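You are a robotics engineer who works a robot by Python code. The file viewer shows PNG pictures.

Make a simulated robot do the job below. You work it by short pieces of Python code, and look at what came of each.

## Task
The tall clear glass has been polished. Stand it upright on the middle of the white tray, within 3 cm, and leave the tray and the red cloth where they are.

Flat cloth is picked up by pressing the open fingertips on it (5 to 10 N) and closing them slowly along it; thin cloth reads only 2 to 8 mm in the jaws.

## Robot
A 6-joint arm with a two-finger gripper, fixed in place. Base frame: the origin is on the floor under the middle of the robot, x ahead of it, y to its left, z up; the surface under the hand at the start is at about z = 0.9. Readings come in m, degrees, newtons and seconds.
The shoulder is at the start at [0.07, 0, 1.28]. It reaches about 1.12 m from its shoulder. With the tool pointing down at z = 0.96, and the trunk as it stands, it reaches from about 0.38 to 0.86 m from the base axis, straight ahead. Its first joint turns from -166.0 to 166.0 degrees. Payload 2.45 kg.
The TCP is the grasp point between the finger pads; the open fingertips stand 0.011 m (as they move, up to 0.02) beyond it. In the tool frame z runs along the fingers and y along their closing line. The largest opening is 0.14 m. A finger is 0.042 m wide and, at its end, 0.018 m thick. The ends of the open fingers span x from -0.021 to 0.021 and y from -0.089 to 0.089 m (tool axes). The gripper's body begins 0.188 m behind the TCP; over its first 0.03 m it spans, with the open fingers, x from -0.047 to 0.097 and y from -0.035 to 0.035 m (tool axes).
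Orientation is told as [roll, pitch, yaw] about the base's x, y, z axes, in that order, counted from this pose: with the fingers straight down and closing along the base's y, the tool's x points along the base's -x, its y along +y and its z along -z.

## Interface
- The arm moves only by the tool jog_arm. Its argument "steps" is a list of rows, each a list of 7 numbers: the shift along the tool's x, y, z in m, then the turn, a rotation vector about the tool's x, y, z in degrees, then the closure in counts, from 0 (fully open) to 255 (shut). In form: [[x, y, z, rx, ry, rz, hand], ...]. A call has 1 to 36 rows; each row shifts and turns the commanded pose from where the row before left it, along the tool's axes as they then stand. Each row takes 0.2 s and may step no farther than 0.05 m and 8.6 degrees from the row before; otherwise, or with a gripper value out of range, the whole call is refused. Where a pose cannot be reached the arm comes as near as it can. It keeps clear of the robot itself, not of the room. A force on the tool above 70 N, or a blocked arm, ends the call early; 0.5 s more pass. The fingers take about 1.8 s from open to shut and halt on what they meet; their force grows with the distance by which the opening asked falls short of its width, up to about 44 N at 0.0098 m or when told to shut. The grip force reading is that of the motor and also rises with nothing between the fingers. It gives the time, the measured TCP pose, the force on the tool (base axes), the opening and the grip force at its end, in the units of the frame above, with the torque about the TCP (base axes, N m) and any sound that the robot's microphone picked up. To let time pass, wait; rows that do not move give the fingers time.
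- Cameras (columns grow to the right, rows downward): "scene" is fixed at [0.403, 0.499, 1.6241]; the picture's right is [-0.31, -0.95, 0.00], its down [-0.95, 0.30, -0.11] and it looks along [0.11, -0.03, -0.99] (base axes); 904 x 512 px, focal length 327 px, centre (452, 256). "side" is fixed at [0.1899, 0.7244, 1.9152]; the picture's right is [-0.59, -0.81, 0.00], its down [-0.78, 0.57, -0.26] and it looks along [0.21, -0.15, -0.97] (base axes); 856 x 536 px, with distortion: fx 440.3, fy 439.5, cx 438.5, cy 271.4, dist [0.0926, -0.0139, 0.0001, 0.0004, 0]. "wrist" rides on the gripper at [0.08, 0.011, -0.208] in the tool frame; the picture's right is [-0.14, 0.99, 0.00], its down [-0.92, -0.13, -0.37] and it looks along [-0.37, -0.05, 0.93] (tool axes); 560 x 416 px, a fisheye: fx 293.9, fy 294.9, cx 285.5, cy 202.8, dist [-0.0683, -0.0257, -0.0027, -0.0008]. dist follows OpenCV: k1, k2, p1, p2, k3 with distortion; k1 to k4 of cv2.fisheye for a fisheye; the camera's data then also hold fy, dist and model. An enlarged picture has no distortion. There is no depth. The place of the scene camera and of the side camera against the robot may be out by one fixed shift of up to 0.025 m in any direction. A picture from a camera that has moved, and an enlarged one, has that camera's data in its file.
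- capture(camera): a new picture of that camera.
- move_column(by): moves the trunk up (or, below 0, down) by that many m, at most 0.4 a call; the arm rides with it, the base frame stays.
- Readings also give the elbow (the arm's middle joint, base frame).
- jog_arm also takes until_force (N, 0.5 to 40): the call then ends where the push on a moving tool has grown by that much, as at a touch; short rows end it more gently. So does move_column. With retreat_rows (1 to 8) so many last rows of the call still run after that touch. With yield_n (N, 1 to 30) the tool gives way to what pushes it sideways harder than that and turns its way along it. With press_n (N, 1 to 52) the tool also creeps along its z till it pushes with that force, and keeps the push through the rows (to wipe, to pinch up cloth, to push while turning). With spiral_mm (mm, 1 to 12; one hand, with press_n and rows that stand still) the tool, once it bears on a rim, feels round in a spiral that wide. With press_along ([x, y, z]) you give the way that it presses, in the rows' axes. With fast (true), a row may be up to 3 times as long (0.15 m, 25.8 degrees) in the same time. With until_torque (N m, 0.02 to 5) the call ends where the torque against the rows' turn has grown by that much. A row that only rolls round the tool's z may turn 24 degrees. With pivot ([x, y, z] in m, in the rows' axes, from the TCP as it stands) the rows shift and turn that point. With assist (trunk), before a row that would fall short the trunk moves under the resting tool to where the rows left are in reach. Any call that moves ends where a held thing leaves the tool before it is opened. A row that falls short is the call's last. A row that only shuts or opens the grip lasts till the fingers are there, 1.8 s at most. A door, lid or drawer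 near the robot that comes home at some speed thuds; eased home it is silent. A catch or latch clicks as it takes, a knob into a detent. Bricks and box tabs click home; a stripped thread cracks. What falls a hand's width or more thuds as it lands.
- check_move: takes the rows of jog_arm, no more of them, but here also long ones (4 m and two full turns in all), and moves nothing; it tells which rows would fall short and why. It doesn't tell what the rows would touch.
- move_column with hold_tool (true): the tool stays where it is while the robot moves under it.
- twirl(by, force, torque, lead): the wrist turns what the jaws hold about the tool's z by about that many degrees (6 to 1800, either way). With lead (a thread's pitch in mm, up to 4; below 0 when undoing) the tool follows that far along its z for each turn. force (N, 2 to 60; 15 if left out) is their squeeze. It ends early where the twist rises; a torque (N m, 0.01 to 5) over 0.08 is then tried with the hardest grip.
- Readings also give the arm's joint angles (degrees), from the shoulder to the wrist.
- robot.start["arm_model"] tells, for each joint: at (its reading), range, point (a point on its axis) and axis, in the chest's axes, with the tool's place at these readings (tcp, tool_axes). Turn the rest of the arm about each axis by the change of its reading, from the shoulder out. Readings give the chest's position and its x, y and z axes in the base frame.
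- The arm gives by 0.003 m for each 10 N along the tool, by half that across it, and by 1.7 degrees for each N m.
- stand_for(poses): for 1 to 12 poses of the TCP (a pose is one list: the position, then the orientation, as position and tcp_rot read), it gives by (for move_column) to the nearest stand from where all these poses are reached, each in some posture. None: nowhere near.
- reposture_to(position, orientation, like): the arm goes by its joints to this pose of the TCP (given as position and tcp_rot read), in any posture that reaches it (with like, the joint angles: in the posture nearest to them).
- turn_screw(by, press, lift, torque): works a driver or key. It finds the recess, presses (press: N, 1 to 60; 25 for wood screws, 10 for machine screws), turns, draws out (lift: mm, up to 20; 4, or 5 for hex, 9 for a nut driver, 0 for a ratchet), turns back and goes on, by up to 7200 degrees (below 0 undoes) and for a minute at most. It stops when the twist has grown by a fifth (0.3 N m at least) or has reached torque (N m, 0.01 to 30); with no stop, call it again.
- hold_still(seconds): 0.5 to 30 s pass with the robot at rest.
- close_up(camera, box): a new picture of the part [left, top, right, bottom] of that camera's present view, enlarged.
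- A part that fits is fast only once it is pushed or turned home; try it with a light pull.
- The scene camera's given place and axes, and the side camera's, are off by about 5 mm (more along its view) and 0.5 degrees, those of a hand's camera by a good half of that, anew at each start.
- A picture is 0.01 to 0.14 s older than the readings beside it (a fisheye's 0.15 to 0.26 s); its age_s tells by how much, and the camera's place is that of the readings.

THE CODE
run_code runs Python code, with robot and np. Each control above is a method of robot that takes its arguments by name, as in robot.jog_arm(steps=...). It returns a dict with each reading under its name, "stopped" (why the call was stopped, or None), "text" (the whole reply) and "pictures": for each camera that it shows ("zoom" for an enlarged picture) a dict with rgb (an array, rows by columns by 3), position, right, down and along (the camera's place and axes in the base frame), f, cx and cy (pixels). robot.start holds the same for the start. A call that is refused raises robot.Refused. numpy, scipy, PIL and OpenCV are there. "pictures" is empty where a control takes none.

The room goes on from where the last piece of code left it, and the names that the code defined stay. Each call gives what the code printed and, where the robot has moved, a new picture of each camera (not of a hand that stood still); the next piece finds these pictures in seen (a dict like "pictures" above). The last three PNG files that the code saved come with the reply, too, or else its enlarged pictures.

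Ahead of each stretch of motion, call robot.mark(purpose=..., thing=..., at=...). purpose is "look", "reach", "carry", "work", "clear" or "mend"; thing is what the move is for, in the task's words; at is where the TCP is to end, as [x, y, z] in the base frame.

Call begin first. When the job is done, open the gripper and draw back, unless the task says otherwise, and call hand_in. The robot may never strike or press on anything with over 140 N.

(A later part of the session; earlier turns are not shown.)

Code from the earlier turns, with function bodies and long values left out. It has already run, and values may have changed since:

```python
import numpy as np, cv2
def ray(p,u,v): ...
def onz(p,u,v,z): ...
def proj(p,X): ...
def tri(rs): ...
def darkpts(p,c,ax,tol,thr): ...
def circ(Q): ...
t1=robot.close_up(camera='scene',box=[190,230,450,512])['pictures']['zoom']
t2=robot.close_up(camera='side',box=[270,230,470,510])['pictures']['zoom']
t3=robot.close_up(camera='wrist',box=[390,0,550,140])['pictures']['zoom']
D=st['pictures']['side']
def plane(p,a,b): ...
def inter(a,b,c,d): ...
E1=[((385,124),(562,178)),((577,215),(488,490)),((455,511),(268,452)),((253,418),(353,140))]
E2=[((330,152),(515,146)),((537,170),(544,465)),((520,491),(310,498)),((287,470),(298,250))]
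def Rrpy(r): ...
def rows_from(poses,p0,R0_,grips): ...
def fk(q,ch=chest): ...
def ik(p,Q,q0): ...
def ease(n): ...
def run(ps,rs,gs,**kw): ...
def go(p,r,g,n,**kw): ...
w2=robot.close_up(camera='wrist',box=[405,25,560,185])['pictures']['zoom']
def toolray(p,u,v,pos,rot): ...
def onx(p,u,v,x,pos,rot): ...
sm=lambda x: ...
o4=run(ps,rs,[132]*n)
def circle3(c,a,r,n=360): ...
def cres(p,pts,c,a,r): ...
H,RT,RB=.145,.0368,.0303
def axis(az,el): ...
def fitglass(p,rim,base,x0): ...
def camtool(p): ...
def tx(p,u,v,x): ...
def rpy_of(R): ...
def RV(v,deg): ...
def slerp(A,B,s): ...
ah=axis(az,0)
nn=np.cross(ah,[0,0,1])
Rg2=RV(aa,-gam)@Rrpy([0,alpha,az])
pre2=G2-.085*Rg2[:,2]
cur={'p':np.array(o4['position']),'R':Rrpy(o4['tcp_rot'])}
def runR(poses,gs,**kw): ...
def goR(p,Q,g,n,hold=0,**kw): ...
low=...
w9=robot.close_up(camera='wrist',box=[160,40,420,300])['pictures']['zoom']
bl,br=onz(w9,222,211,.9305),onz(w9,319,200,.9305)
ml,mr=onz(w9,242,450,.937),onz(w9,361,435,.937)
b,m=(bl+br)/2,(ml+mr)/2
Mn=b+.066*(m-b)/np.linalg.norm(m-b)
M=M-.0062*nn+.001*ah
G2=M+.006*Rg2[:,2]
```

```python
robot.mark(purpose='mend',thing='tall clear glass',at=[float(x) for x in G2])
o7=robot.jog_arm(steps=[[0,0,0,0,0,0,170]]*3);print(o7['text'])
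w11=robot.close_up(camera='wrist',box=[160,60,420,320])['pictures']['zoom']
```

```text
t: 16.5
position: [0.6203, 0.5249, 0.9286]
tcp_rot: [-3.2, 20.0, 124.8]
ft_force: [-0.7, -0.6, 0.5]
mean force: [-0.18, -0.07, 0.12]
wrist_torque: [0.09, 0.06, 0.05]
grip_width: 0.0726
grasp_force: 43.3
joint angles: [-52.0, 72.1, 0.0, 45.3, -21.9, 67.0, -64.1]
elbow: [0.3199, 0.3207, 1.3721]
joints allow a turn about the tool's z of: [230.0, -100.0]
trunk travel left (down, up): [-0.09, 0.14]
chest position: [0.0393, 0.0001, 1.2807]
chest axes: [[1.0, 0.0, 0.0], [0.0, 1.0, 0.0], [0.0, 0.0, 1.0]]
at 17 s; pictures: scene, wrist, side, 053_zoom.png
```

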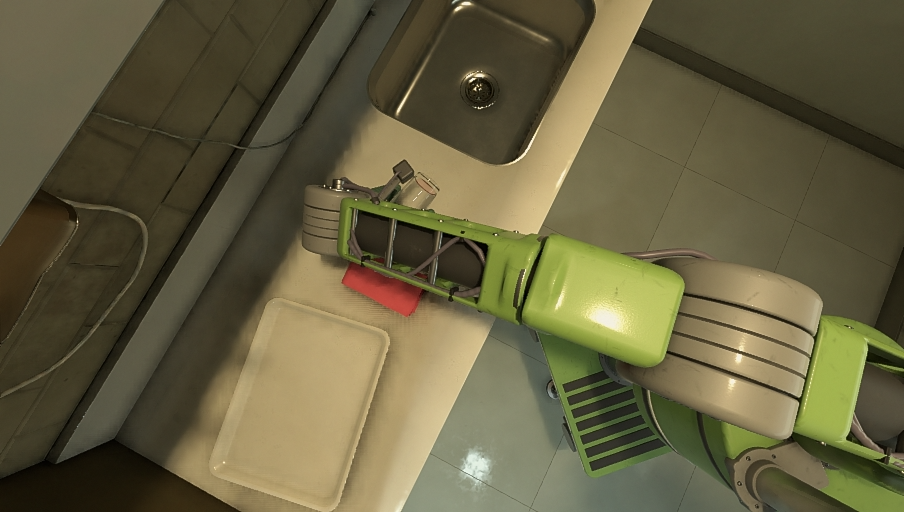

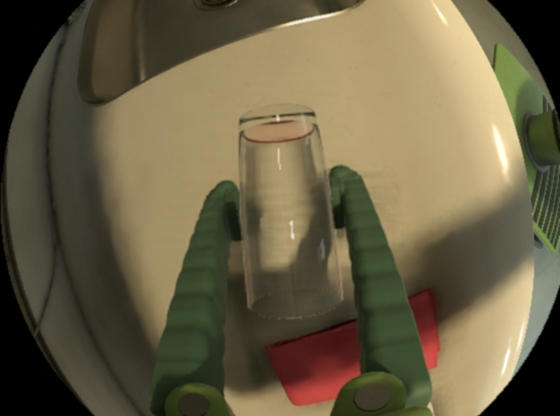

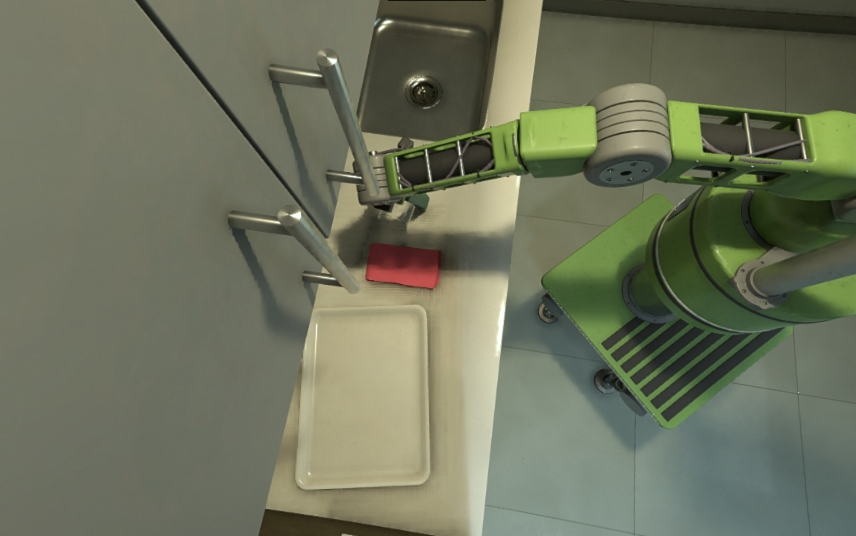

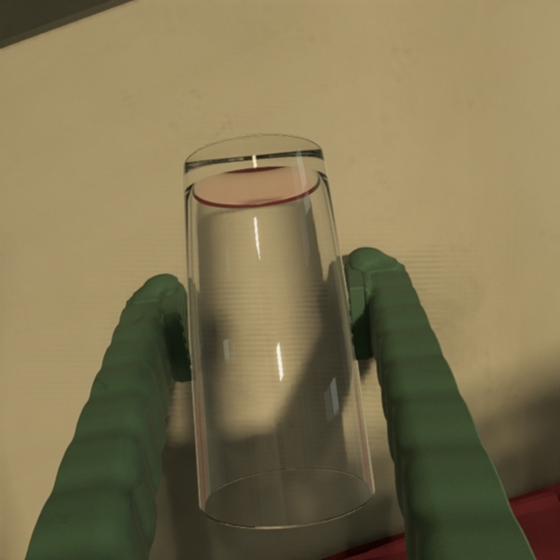

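```python
L1=G2+[0,0,.012]
robot.mark(purpose='mend',thing='tall clear glass',at=[float(x) for x in L1])
o8=goR(L1,Rg2,170,4,hold=4)
w12=robot.close_up(camera='wrist',box=[160,60,420,320])['pictures']['zoom']
```

```text
t: 18.2
position: [0.6198, 0.5233, 0.9401]
tcp_rot: [-3.2, 20.0, 124.8]
ft_force: [0.5, 0.5, -2.0]
mean force: [0.03, -0.02, -2.75]
wrist_torque: [0.03, 0.01, 0.01]
grip_width: 0.0726
grasp_force: 43.5
joint angles: [-51.9, 70.7, 0.0, 46.4, -21.8, 67.3, -64.3]
elbow: [0.3215, 0.3197, 1.3784]
joints allow a turn about the tool's z of: [230.0, -100.0]
trunk travel left (down, up): [-0.09, 0.14]
chest position: [0.0394, 0.0002, 1.2807]
chest axes: [[1.0, 0.0, -0.0001], [0.0, 1.0, -0.0001], [0.0001, 0.0001, 1.0]]
at 18 s; pictures: scene, wrist, side, 056_zoom.png
```

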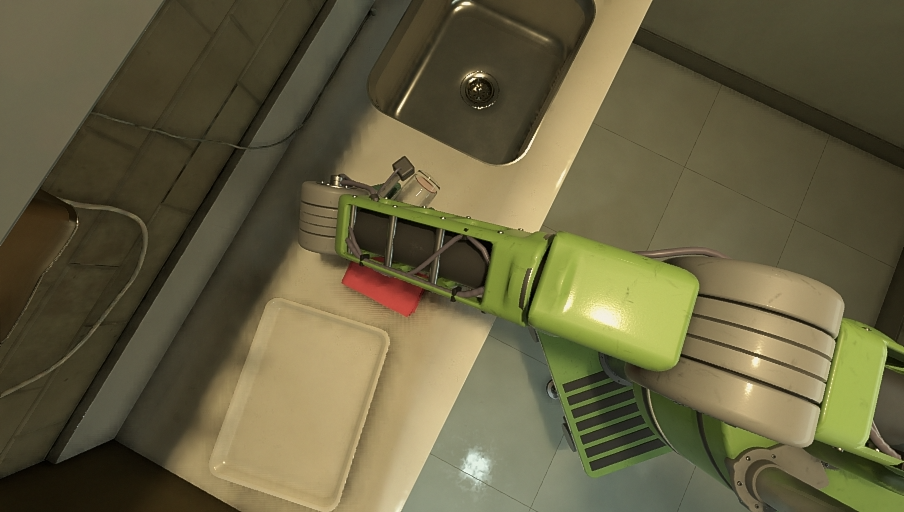

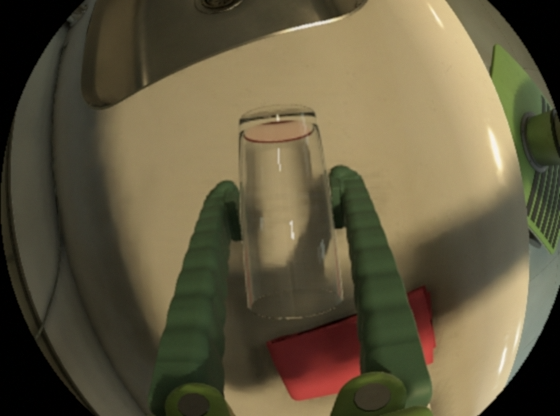

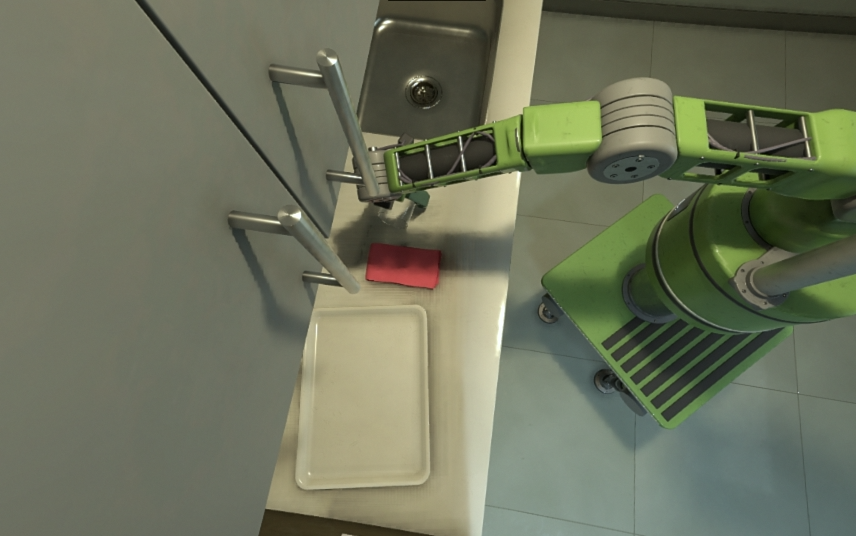

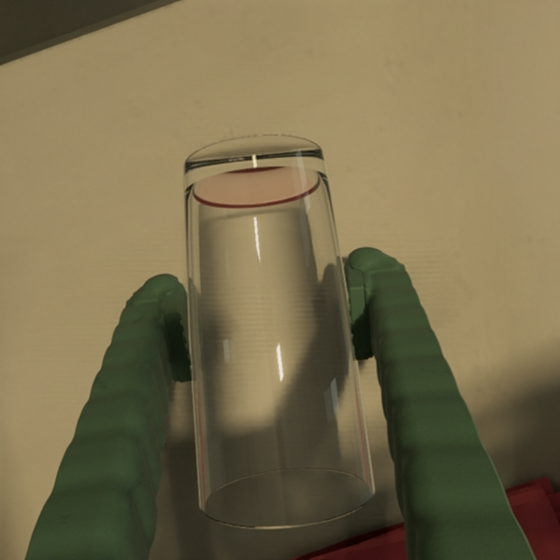

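```python
n=22;poses=[]
for s in ease(n):
    e=87.4*s;Q=RV([0,0,1],-13*s)@RV(nn,e)@Rg2
    h=.066*np.sin(np.radians(e+2.6))+.0303*np.cos(np.radians(e+2.6))
    poses.append((np.array([*M[:2],.9+h+.0125+.008*sm(3*s)])+.006*Q[:,2],Q))
q=np.array(o8['joint angles'])
for p,Q in poses[3::3]:
    q,e=ik(p,Q,q);pts=fk(q)[2];print(p.round(3),q.round(0),'wrist',pts[5].round(2),proj(D,pts[5]).round(0))
ck=robot.check_move(steps=rows_from(poses,cur['p'],cur['R'],[170]*n))['text'];print(ck)
assert 'every row' in ck
robot.mark(purpose='mend',thing='tall clear glass',at=[float(x) for x in poses[-1][0]])
o9=runR(poses,[170]*n)
w13=robot.close_up(camera='wrist',box=[160,60,420,320])['pictures']['zoom']
s13=robot.close_up(camera='scene',box=[350,130,470,250])['pictures']['zoom']
d13=robot.close_up(camera='side',box=[350,115,460,225])['pictures']['zoom']
```

```text
[0.62  0.523 0.949] [-49.  68.   0.  50. -15.  64. -68.] wrist [0.57 0.57 1.26] [[377. 144.]]
[0.619 0.524 0.966] [-44.  63.  -0.  56.  -1.  59. -78.] wrist [0.61 0.52 1.29] [[390.  98.]]
[0.618 0.526 0.98 ] [-37.  60.  -0.  62.  21.  55. -94.] wrist [0.65 0.44 1.29] [[414.  53.]]
[0.617 0.527 0.988] [ -30.   61.   -0.   66.   44.   57. -112.] wrist [0.69 0.35 1.25] [[440.  31.]]
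[0.617 0.529 0.988] [ -25.   66.   -0.   67.   62.   64. -126.] wrist [0.71 0.29 1.18] [[459.  34.]]
[0.617 0.529 0.986] [ -22.   71.   -0.   66.   72.   70. -133.] wrist [0.72 0.26 1.13] [[468.  45.]]
[0.617 0.529 0.984] [ -21.   73.   -0.   65.   75.   73. -135.] wrist [0.72 0.25 1.11] [[471.  50.]]
every row is in reach
t: 23.0
position: [0.6178, 0.5296, 0.984]
tcp_rot: [0.2, -67.4, 109.8]
ft_force: [0.1, 0.4, -2.4]
wrist_torque: [0.01, 0.02, 0.0]
grip_width: 0.0726
grasp_force: 44.3
joint angles: [-21.3, 72.8, 0.0, 65.1, 75.3, 72.7, -135.3]
elbow: [0.4515, 0.1492, 1.3651]
joints allow a turn about the tool's z of: [300.0, -30.0]
trunk travel left (down, up): [-0.09, 0.14]
chest position: [0.0394, 0.0002, 1.2807]
chest axes: [[1.0, 0.0, -0.0001], [0.0, 1.0, -0.0001], [0.0001, 0.0001, 1.0]]
at 23 s; pictures: scene, wrist, side, 060_zoom.png, 061_zoom.png, 062_zoom.png
```

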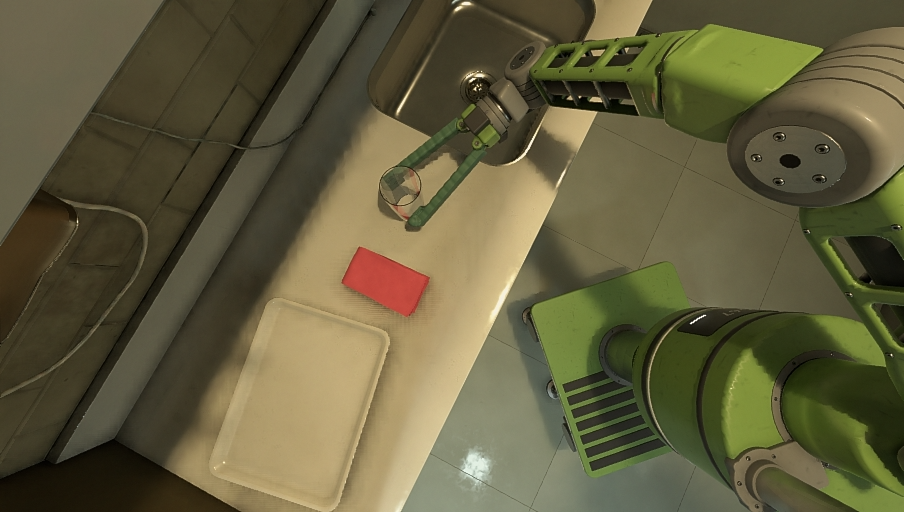

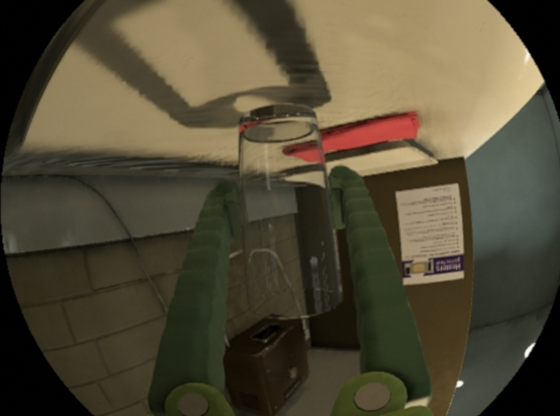

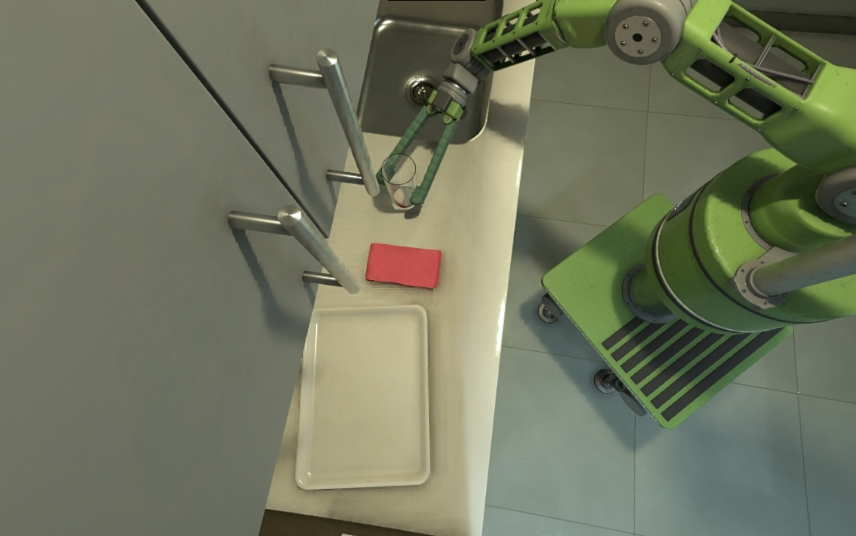

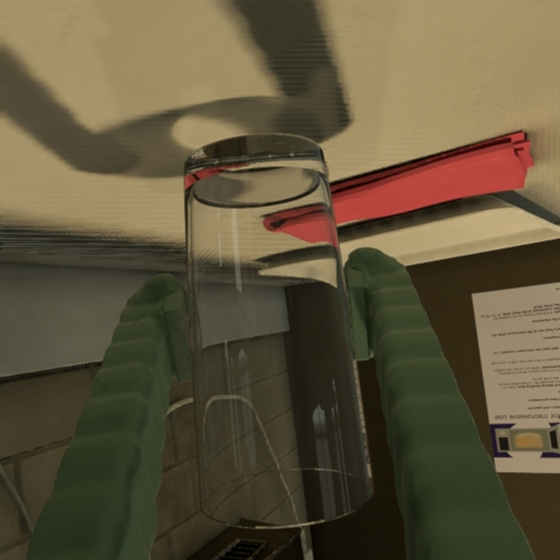

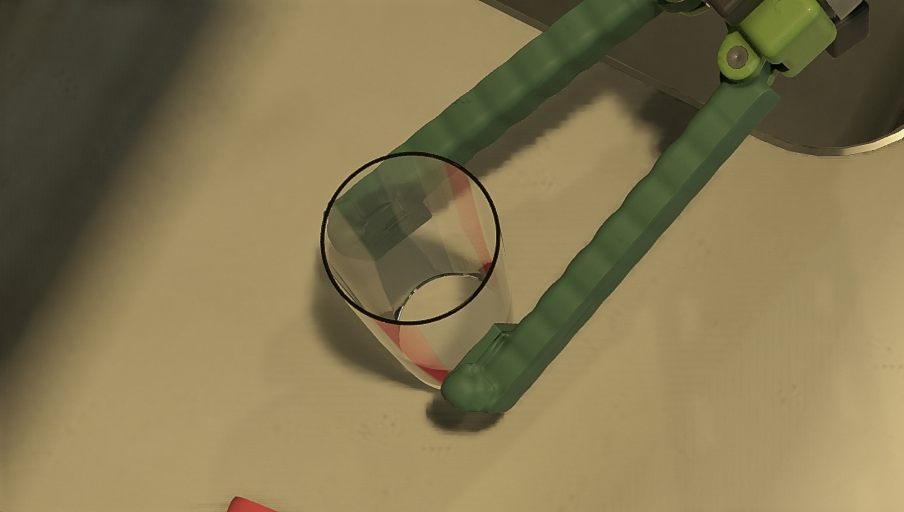

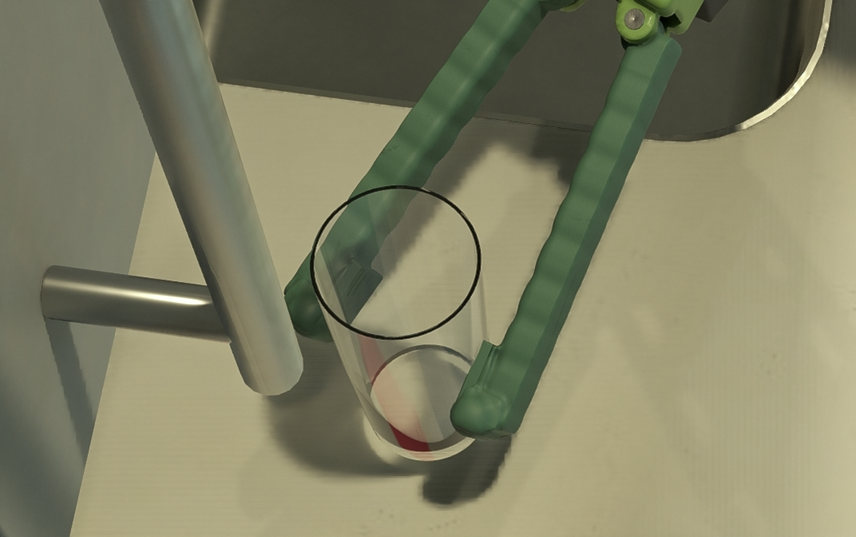

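```python
rim=np.array([(200,508),(212,520),(245,527),(285,527),(330,520),(362,507),(374,492),(360,477),(325,469),(285,468),(240,477),(210,492)])
base=np.array([(185,163),(195,151),(222,140),(255,135),(290,136),(314,142),(323,151)])
xu,e=fitglass(w13,rim,base,[.62,.524,.92,110,88]);print(xu.round(4),e,axis(*xu[3:]).round(4))
top=xu[:3]+H*axis(*xu[3:]);print('top',top.round(4))
print('scene',circ(np.array([onz(s13,*q,1.066) for q in darkpts(s13,(410,238),(88,85),7,60)])),'side',circ(np.array([onz(d13,*q,1.066) for q in darkpts(d13,(396,262),(83,76),7,60)])))
print('cloth top corner',tri([ray(w13,524,186),ray(w2,240,364),ray(t3,133,396)]))
print('cloth front corner',tri([ray(w13,534,165),ray(w2,139,391),ray(t3,77,457)]))
w14=robot.close_up(camera='wrist',box=[320,90,460,190])['pictures']['zoom']
for z in (.9,.92,.94): print(z,proj(w14,np.array([[.384,.645,z],[.085,.853,z],[.467,.533,z]])).round(0).tolist())
```

```text
[ 0.6164  0.5296  0.9202 10.4231 88.0367] 0.5298752537550471 [0.0337 0.0062 0.9994]
top [0.6213 0.5305 1.0651]
scene (array([0.6093, 0.5285]), np.float64(0.0362), np.float64(0.00024)) side (array([0.6029, 0.5267]), np.float64(0.0359), np.float64(0.00026))
cloth top corner (array([0.4049564 , 0.59632196, 0.92147326]), [0.0004, 0.0025, 0.0023])
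cloth front corner (array([0.46949504, 0.52162606, 0.92854727]), [0.0018, 0.0022, 0.0033])
0.9 [[280.0, 282.0], [400.0, 348.0], [318.0, 181.0]]
0.92 [[285.0, 324.0], [403.0, 372.0], [326.0, 244.0]]
0.94 [[291.0, 366.0], [407.0, 397.0], [335.0, 307.0]]
at 23 s; pictures: 064_zoom.png
```

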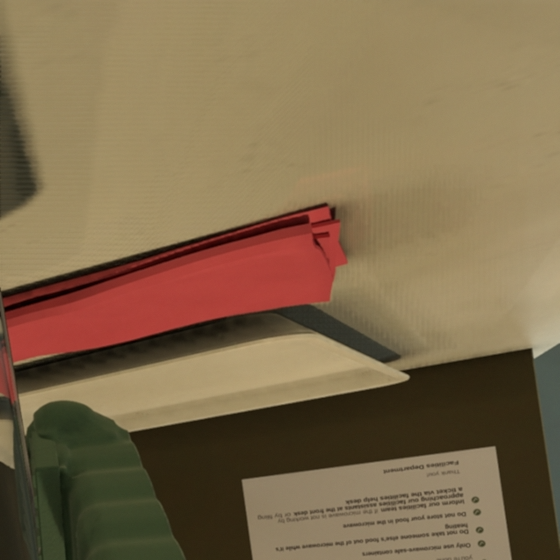

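```python
R9=Rrpy(o9['tcp_rot']);bt=R9.T@(xu[:3]-np.array(o9['position']));at=R9.T@axis(*xu[3:]);print(bt,at)
aw=cur['R']@at;k=np.cross(aw,[0,0,1])
Qf=RV(k,.8*np.degrees(np.arcsin(np.linalg.norm(k))))@cur['R']
Tc=np.array([.301,.858]);Pf=np.array([*Tc,.922])-Qf@bt
p0=cur['p'].copy();n=26;poses=[]
for i in range(1,n+1):
    s=sm(i/(n-1));p=p0+s*(Pf-p0)
    p[2]=p0[2]+(1.016-p0[2])*sm(i/6)+(Pf[2]-1.016)*sm((i-19)/7)
    poses.append((p,slerp(cur['R'],Qf,s)))
ck=robot.check_move(steps=rows_from(poses,cur['p'],cur['R'],[170]*n))['text'];print(ck);assert 'every row' in ck
robot.mark(purpose='carry',thing='tall clear glass',at=[float(x) for x in Pf])
o10=runR(poses,[170]*n)
w15=robot.close_up(camera='wrist',box=[160,60,420,320])['pictures']['zoom']
s15=robot.close_up(camera='scene',box=[190,230,450,512])['pictures']['zoom']
d15=robot.close_up(camera='side',box=[270,230,470,510])['pictures']['zoom']
```

```text
[0.05873745 0.00119039 0.02498922] [-0.92052326 -0.0324421  -0.38933846]
every row is in reach
t: 28.3
position: [0.3025, 0.8571, 0.9849]
tcp_rot: [-4.2, -67.1, 114.0]
ft_force: [0.2, -0.1, -2.7]
wrist_torque: [0.0, -0.01, -0.03]
grip_width: 0.0726
grasp_force: 44.0
joint angles: [-60.3, 69.0, 0.0, 73.8, 109.6, 47.6, -143.6]
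elbow: [0.2713, 0.3498, 1.3882]
joints allow a turn about the tool's z of: [310.0, -30.0]
trunk travel left (down, up): [-0.09, 0.14]
chest position: [0.0394, 0.0004, 1.2807]
chest axes: [[1.0, 0.0, -0.0001], [0.0, 1.0, -0.0003], [0.0001, 0.0003, 1.0]]
at 28 s; pictures: scene, wrist, side, 067_zoom.png, 068_zoom.png, 069_zoom.png
```

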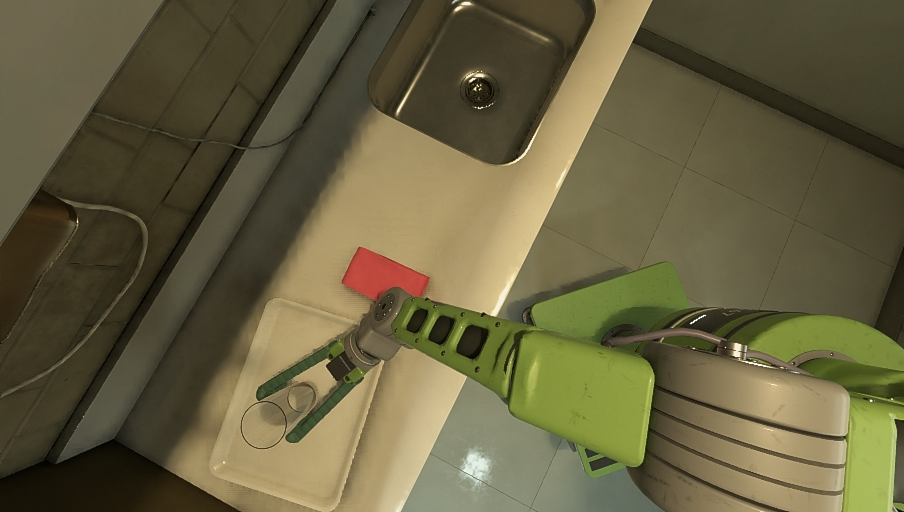

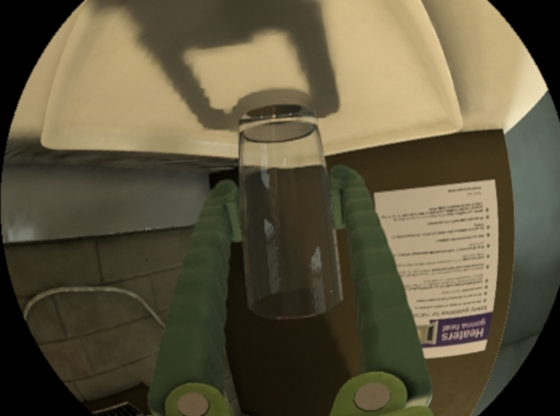

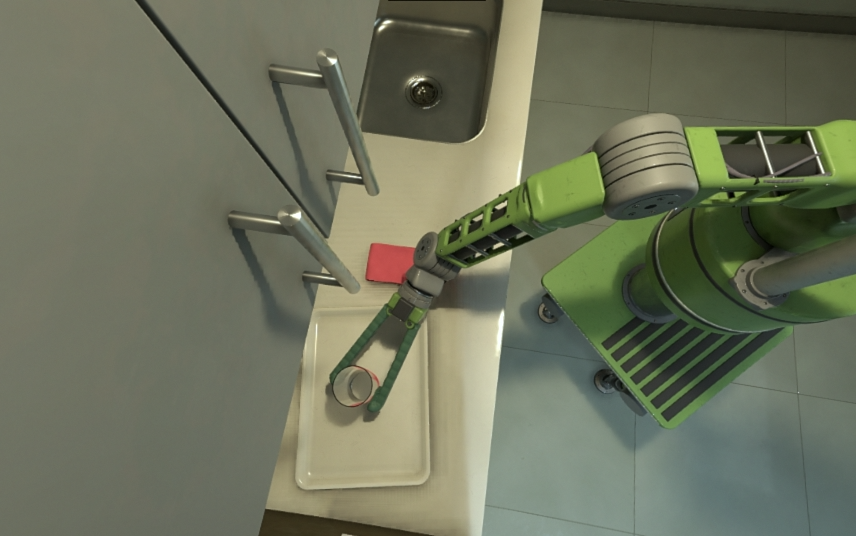

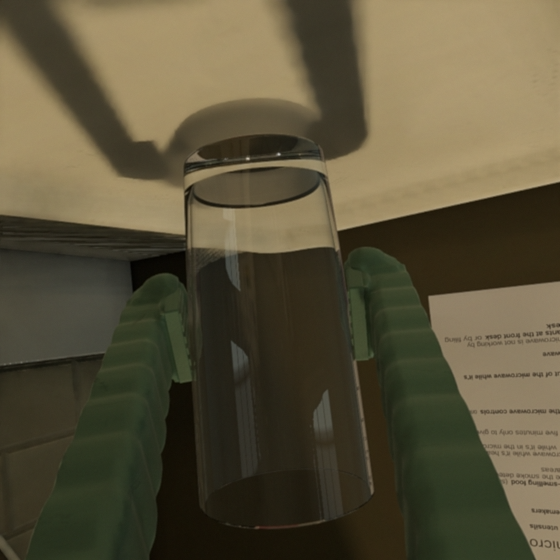

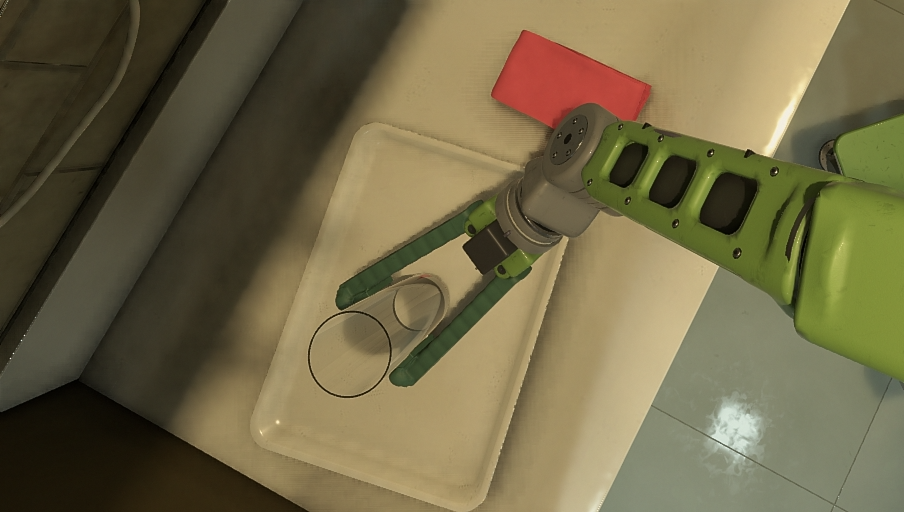

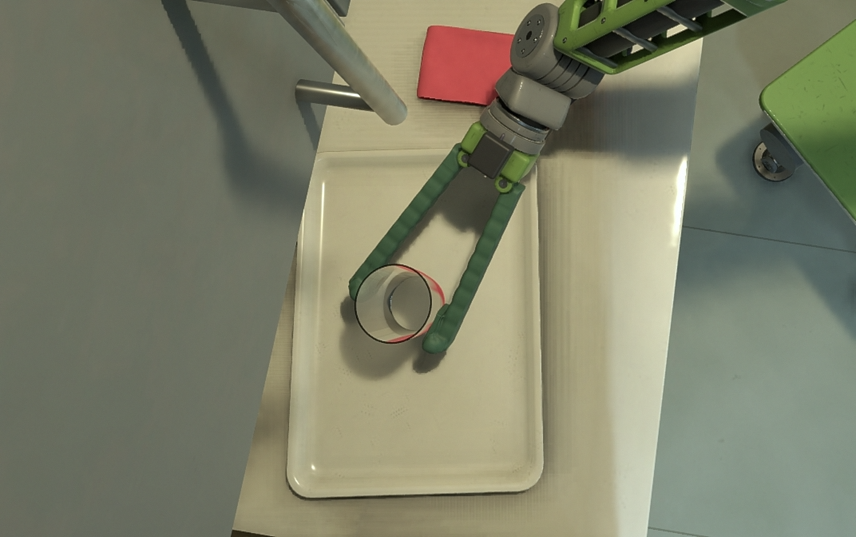

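```python
for p,t,E,c,ax,bc in ((s15,t1,E1,(350,354),(41,43),(418,303)),(d15,t2,E2,(393,304),(38,39),(416,302))):
    C=np.array([onz(t,*inter(*E[i],*E[(i+1)%4]),.924) for i in range(4)]).mean(0)
    print('tray',C.round(4),'rim',circ(np.array([onz(p,*q,1.066) for q in darkpts(p,c,ax,5,90)])),'base',onz(p,*bc,.925).round(4))
```

```text
tray [0.2871 0.8602 0.924 ] rim (array([0.2945, 0.8551]), np.float64(0.0365), np.float64(0.00051)) base [0.2959 0.858  0.925 ]
tray [0.2802 0.8541 0.924 ] rim (array([0.2894, 0.8494]), np.float64(0.0362), np.float64(0.00022)) base [0.2912 0.8487 0.925 ]
at 28 s; pictures: none, as the robot has not moved
```

```python
p0=cur['p'].copy();Q=cur['R'];d=np.array([-.008,.004,-.010])
poses=[(p0+d*s,Q) for s in (.3,.7,1)]+[(p0+d+[0,0,-.0013*i],Q) for i in range(1,13)]
robot.mark(purpose='carry',thing='tall clear glass',at=[float(x) for x in p0+d+[0,0,-.008]])
o11=runR(poses,[170]*len(poses),until_force=3)
w16=robot.close_up(camera='wrist',box=[160,60,420,320])['pictures']['zoom']
```

```text
t: 30.5
position: [0.294, 0.8622, 0.9727]
tcp_rot: [-4.1, -67.1, 113.8]
ft_force: [-0.2, 0.5, 0.8]
wrist_torque: [0.04, 0.03, 0.0]
grip_width: 0.0726
grasp_force: 43.7
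joint angles: [-61.1, 70.6, 0.0, 72.8, 110.9, 47.4, -144.5]
elbow: [0.2648, 0.3559, 1.3775]
joints allow a turn about the tool's z of: [310.0, -20.0]
trunk travel left (down, up): [-0.09, 0.14]
chest position: [0.0393, 0.0002, 1.2807]
chest axes: [[1.0, 0.0, 0.0], [0.0, 1.0, 0.0], [0.0, 0.0, 1.0]]
stopped in row 8: the force on the tool changed by as much as was asked; the commanded pose now lies on the row's line, as far along as the tool got
at 30 s; pictures: scene, wrist, side, 072_zoom.png
```

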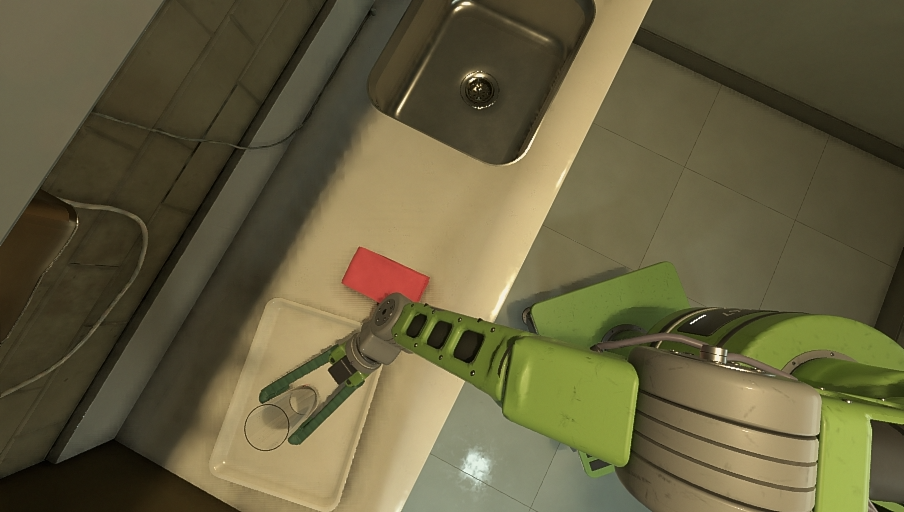

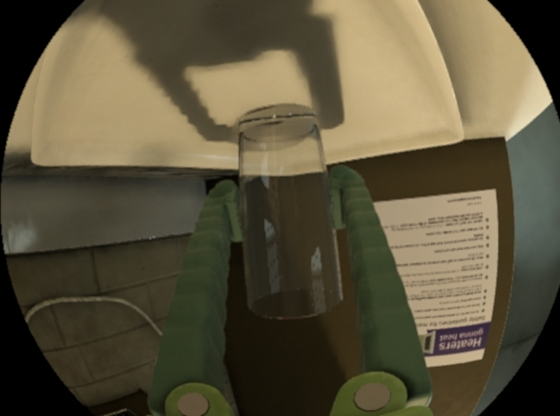

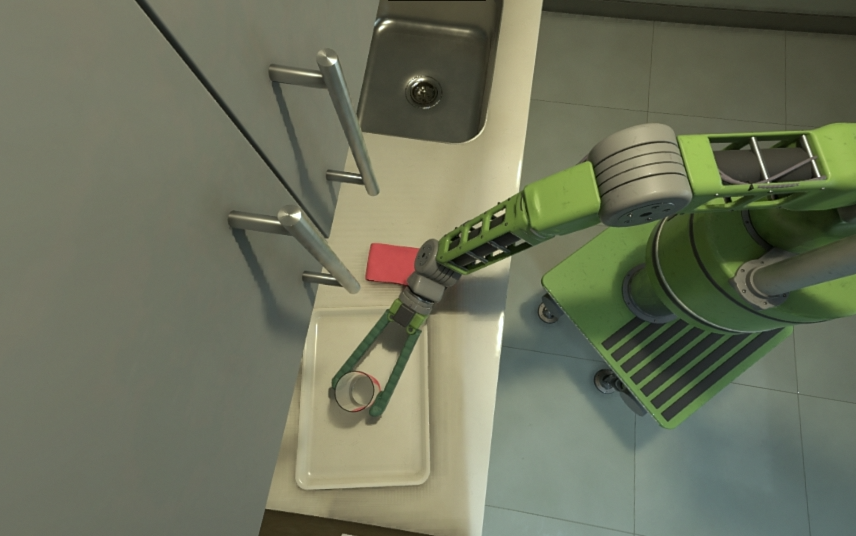

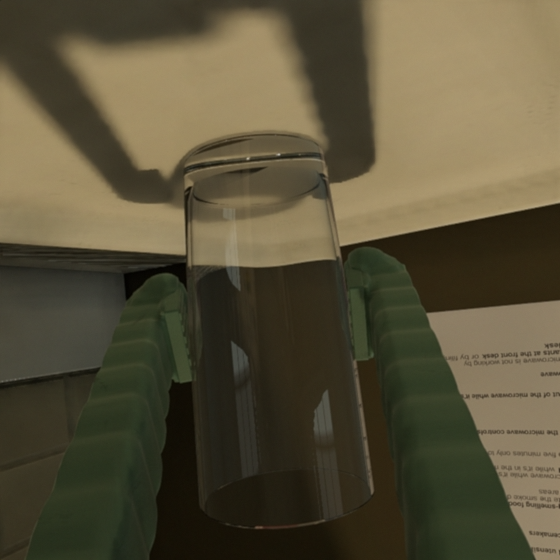

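```python
Q=cur['R'];back=cur['p']-.15*Q[:,2]+[0,0,.05]
robot.mark(purpose='clear',thing='tall clear glass',at=[float(x) for x in back])
o12=robot.jog_arm(steps=[[0,0,0,0,0,0,0]]);print(o12['text'])
assert o12['grip_width']>.125
o13=goR(back,Q,0,9)
w17=robot.close_up(camera='wrist',box=[180,30,380,230])['pictures']['zoom']
s17=robot.close_up(camera='scene',box=[190,230,450,512])['pictures']['zoom']
d17=robot.close_up(camera='side',box=[270,230,470,510])['pictures']['zoom']
```

```text
t: 32.0
position: [0.2942, 0.8622, 0.9728]
tcp_rot: [-4.0, -67.2, 113.7]
ft_force: [-0.2, -0.6, -0.4]
mean force: [0.01, 0.03, -0.23]
wrist_torque: [0.02, 0.0, -0.02]
grip_width: 0.1393
grasp_force: 0.0
joint angles: [-61.1, 70.7, 0.0, 72.7, 110.9, 47.5, -144.5]
elbow: [0.2648, 0.3559, 1.3775]
joints allow a turn about the tool's z of: [310.0, -20.0]
trunk travel left (down, up): [-0.09, 0.14]
chest position: [0.0393, 0.0001, 1.2807]
chest axes: [[1.0, 0.0, 0.0], [0.0, 1.0, 0.0], [0.0, 0.0, 1.0]]
t: 34.2
position: [0.3387, 0.731, 1.081]
tcp_rot: [-4.0, -67.2, 113.7]
ft_force: [-0.5, 0.8, -0.4]
wrist_torque: [-0.05, -0.02, -0.03]
grip_width: 0.1393
grasp_force: 0.1
joint angles: [-51.0, 51.0, 0.0, 97.7, 105.2, 54.5, -148.8]
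elbow: [0.2883, 0.2709, 1.5105]
joints allow a turn about the tool's z of: [320.0, -20.0]
trunk travel left (down, up): [-0.09, 0.14]
chest position: [0.0393, -0.0001, 1.2807]
chest axes: [[1.0, 0.0, 0.0], [0.0, 1.0, 0.0001], [0.0, -0.0001, 1.0]]
at 34 s; pictures: scene, wrist, side, 076_zoom.png, 077_zoom.png, 078_zoom.png
```

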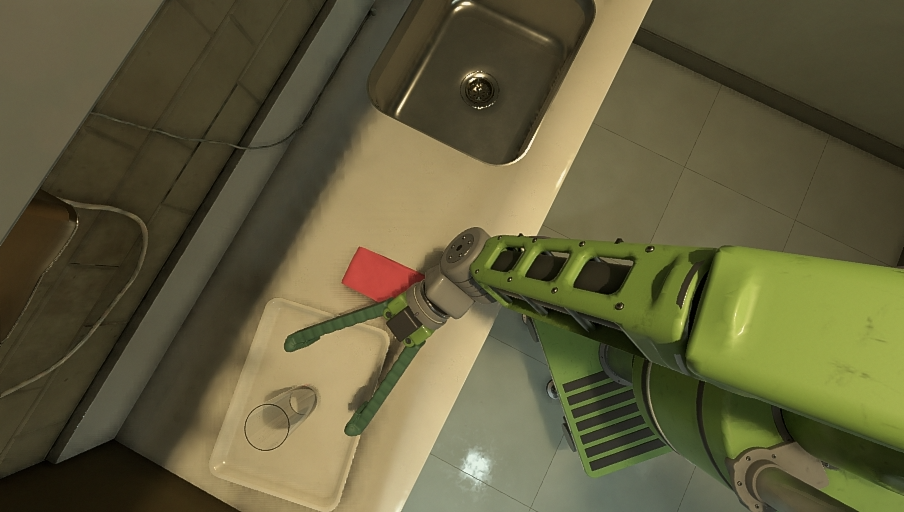

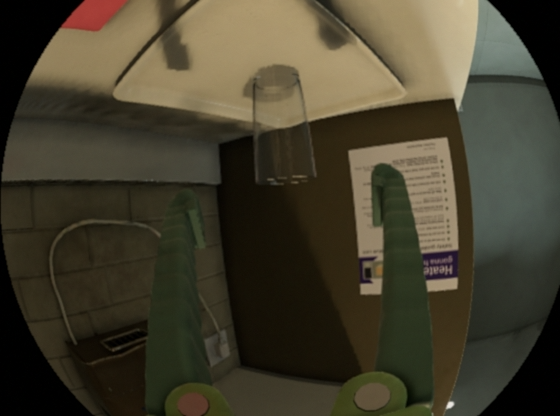

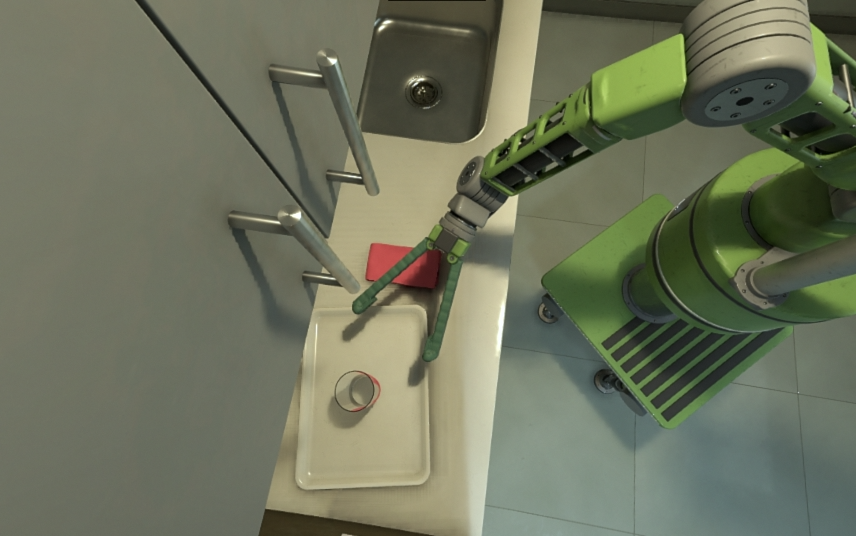

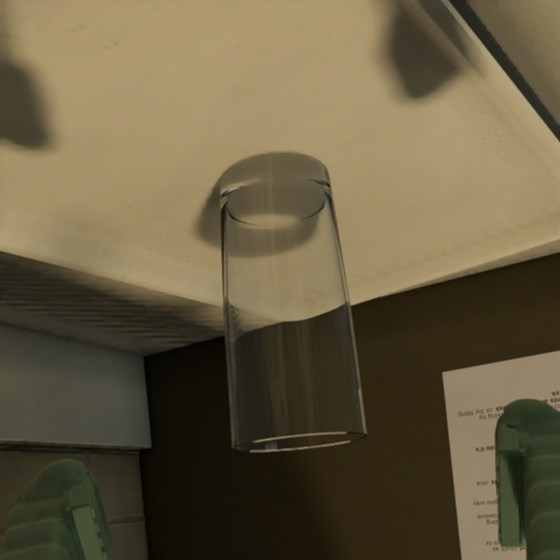

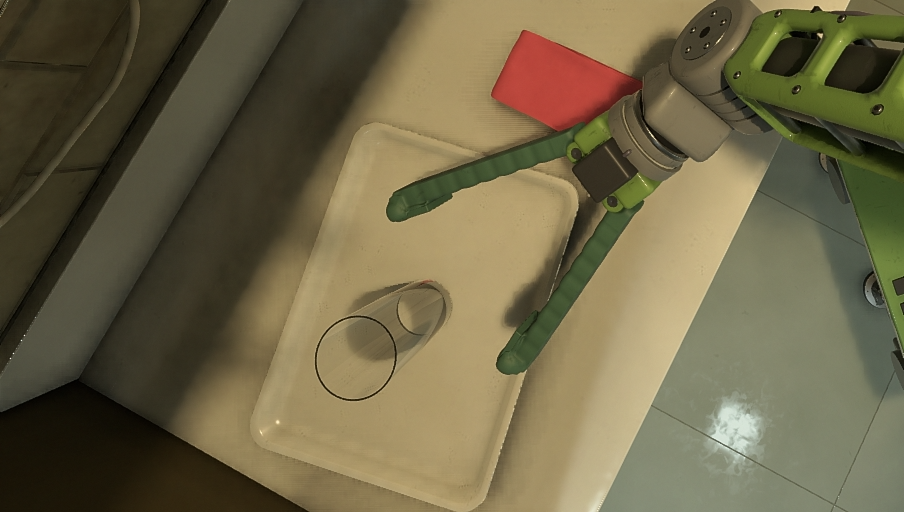

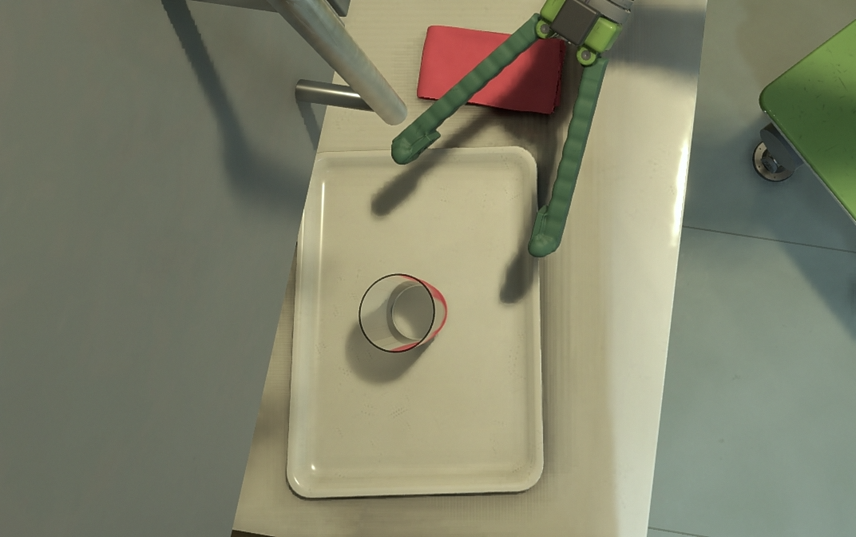

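```python
for p,t,E,c,ax in ((s17,t1,E1,(356,358),(40,42)),(d17,t2,E2,(397,313),(37,39))):
    C=np.array([onz(t,*inter(*E[i],*E[(i+1)%4]),.924) for i in range(4)]).mean(0)
    g=circ(np.array([onz(p,*q,1.054) for q in darkpts(p,c,ax,5,90)]))
    print(C.round(4),g,'off',np.linalg.norm(g[0]-C[:2]).round(4))
```

```text
[0.2871 0.8602 0.924 ] (array([0.287 , 0.8585]), np.float64(0.0364), np.float64(0.0002)) off 0.0018
[0.2802 0.8541 0.924 ] (array([0.2812, 0.8532]), np.float64(0.036), np.float64(0.00019)) off 0.0013
at 34 s; pictures: none, as the robot has not moved
```

Request:
hand_in()

```text
Handed in.
```

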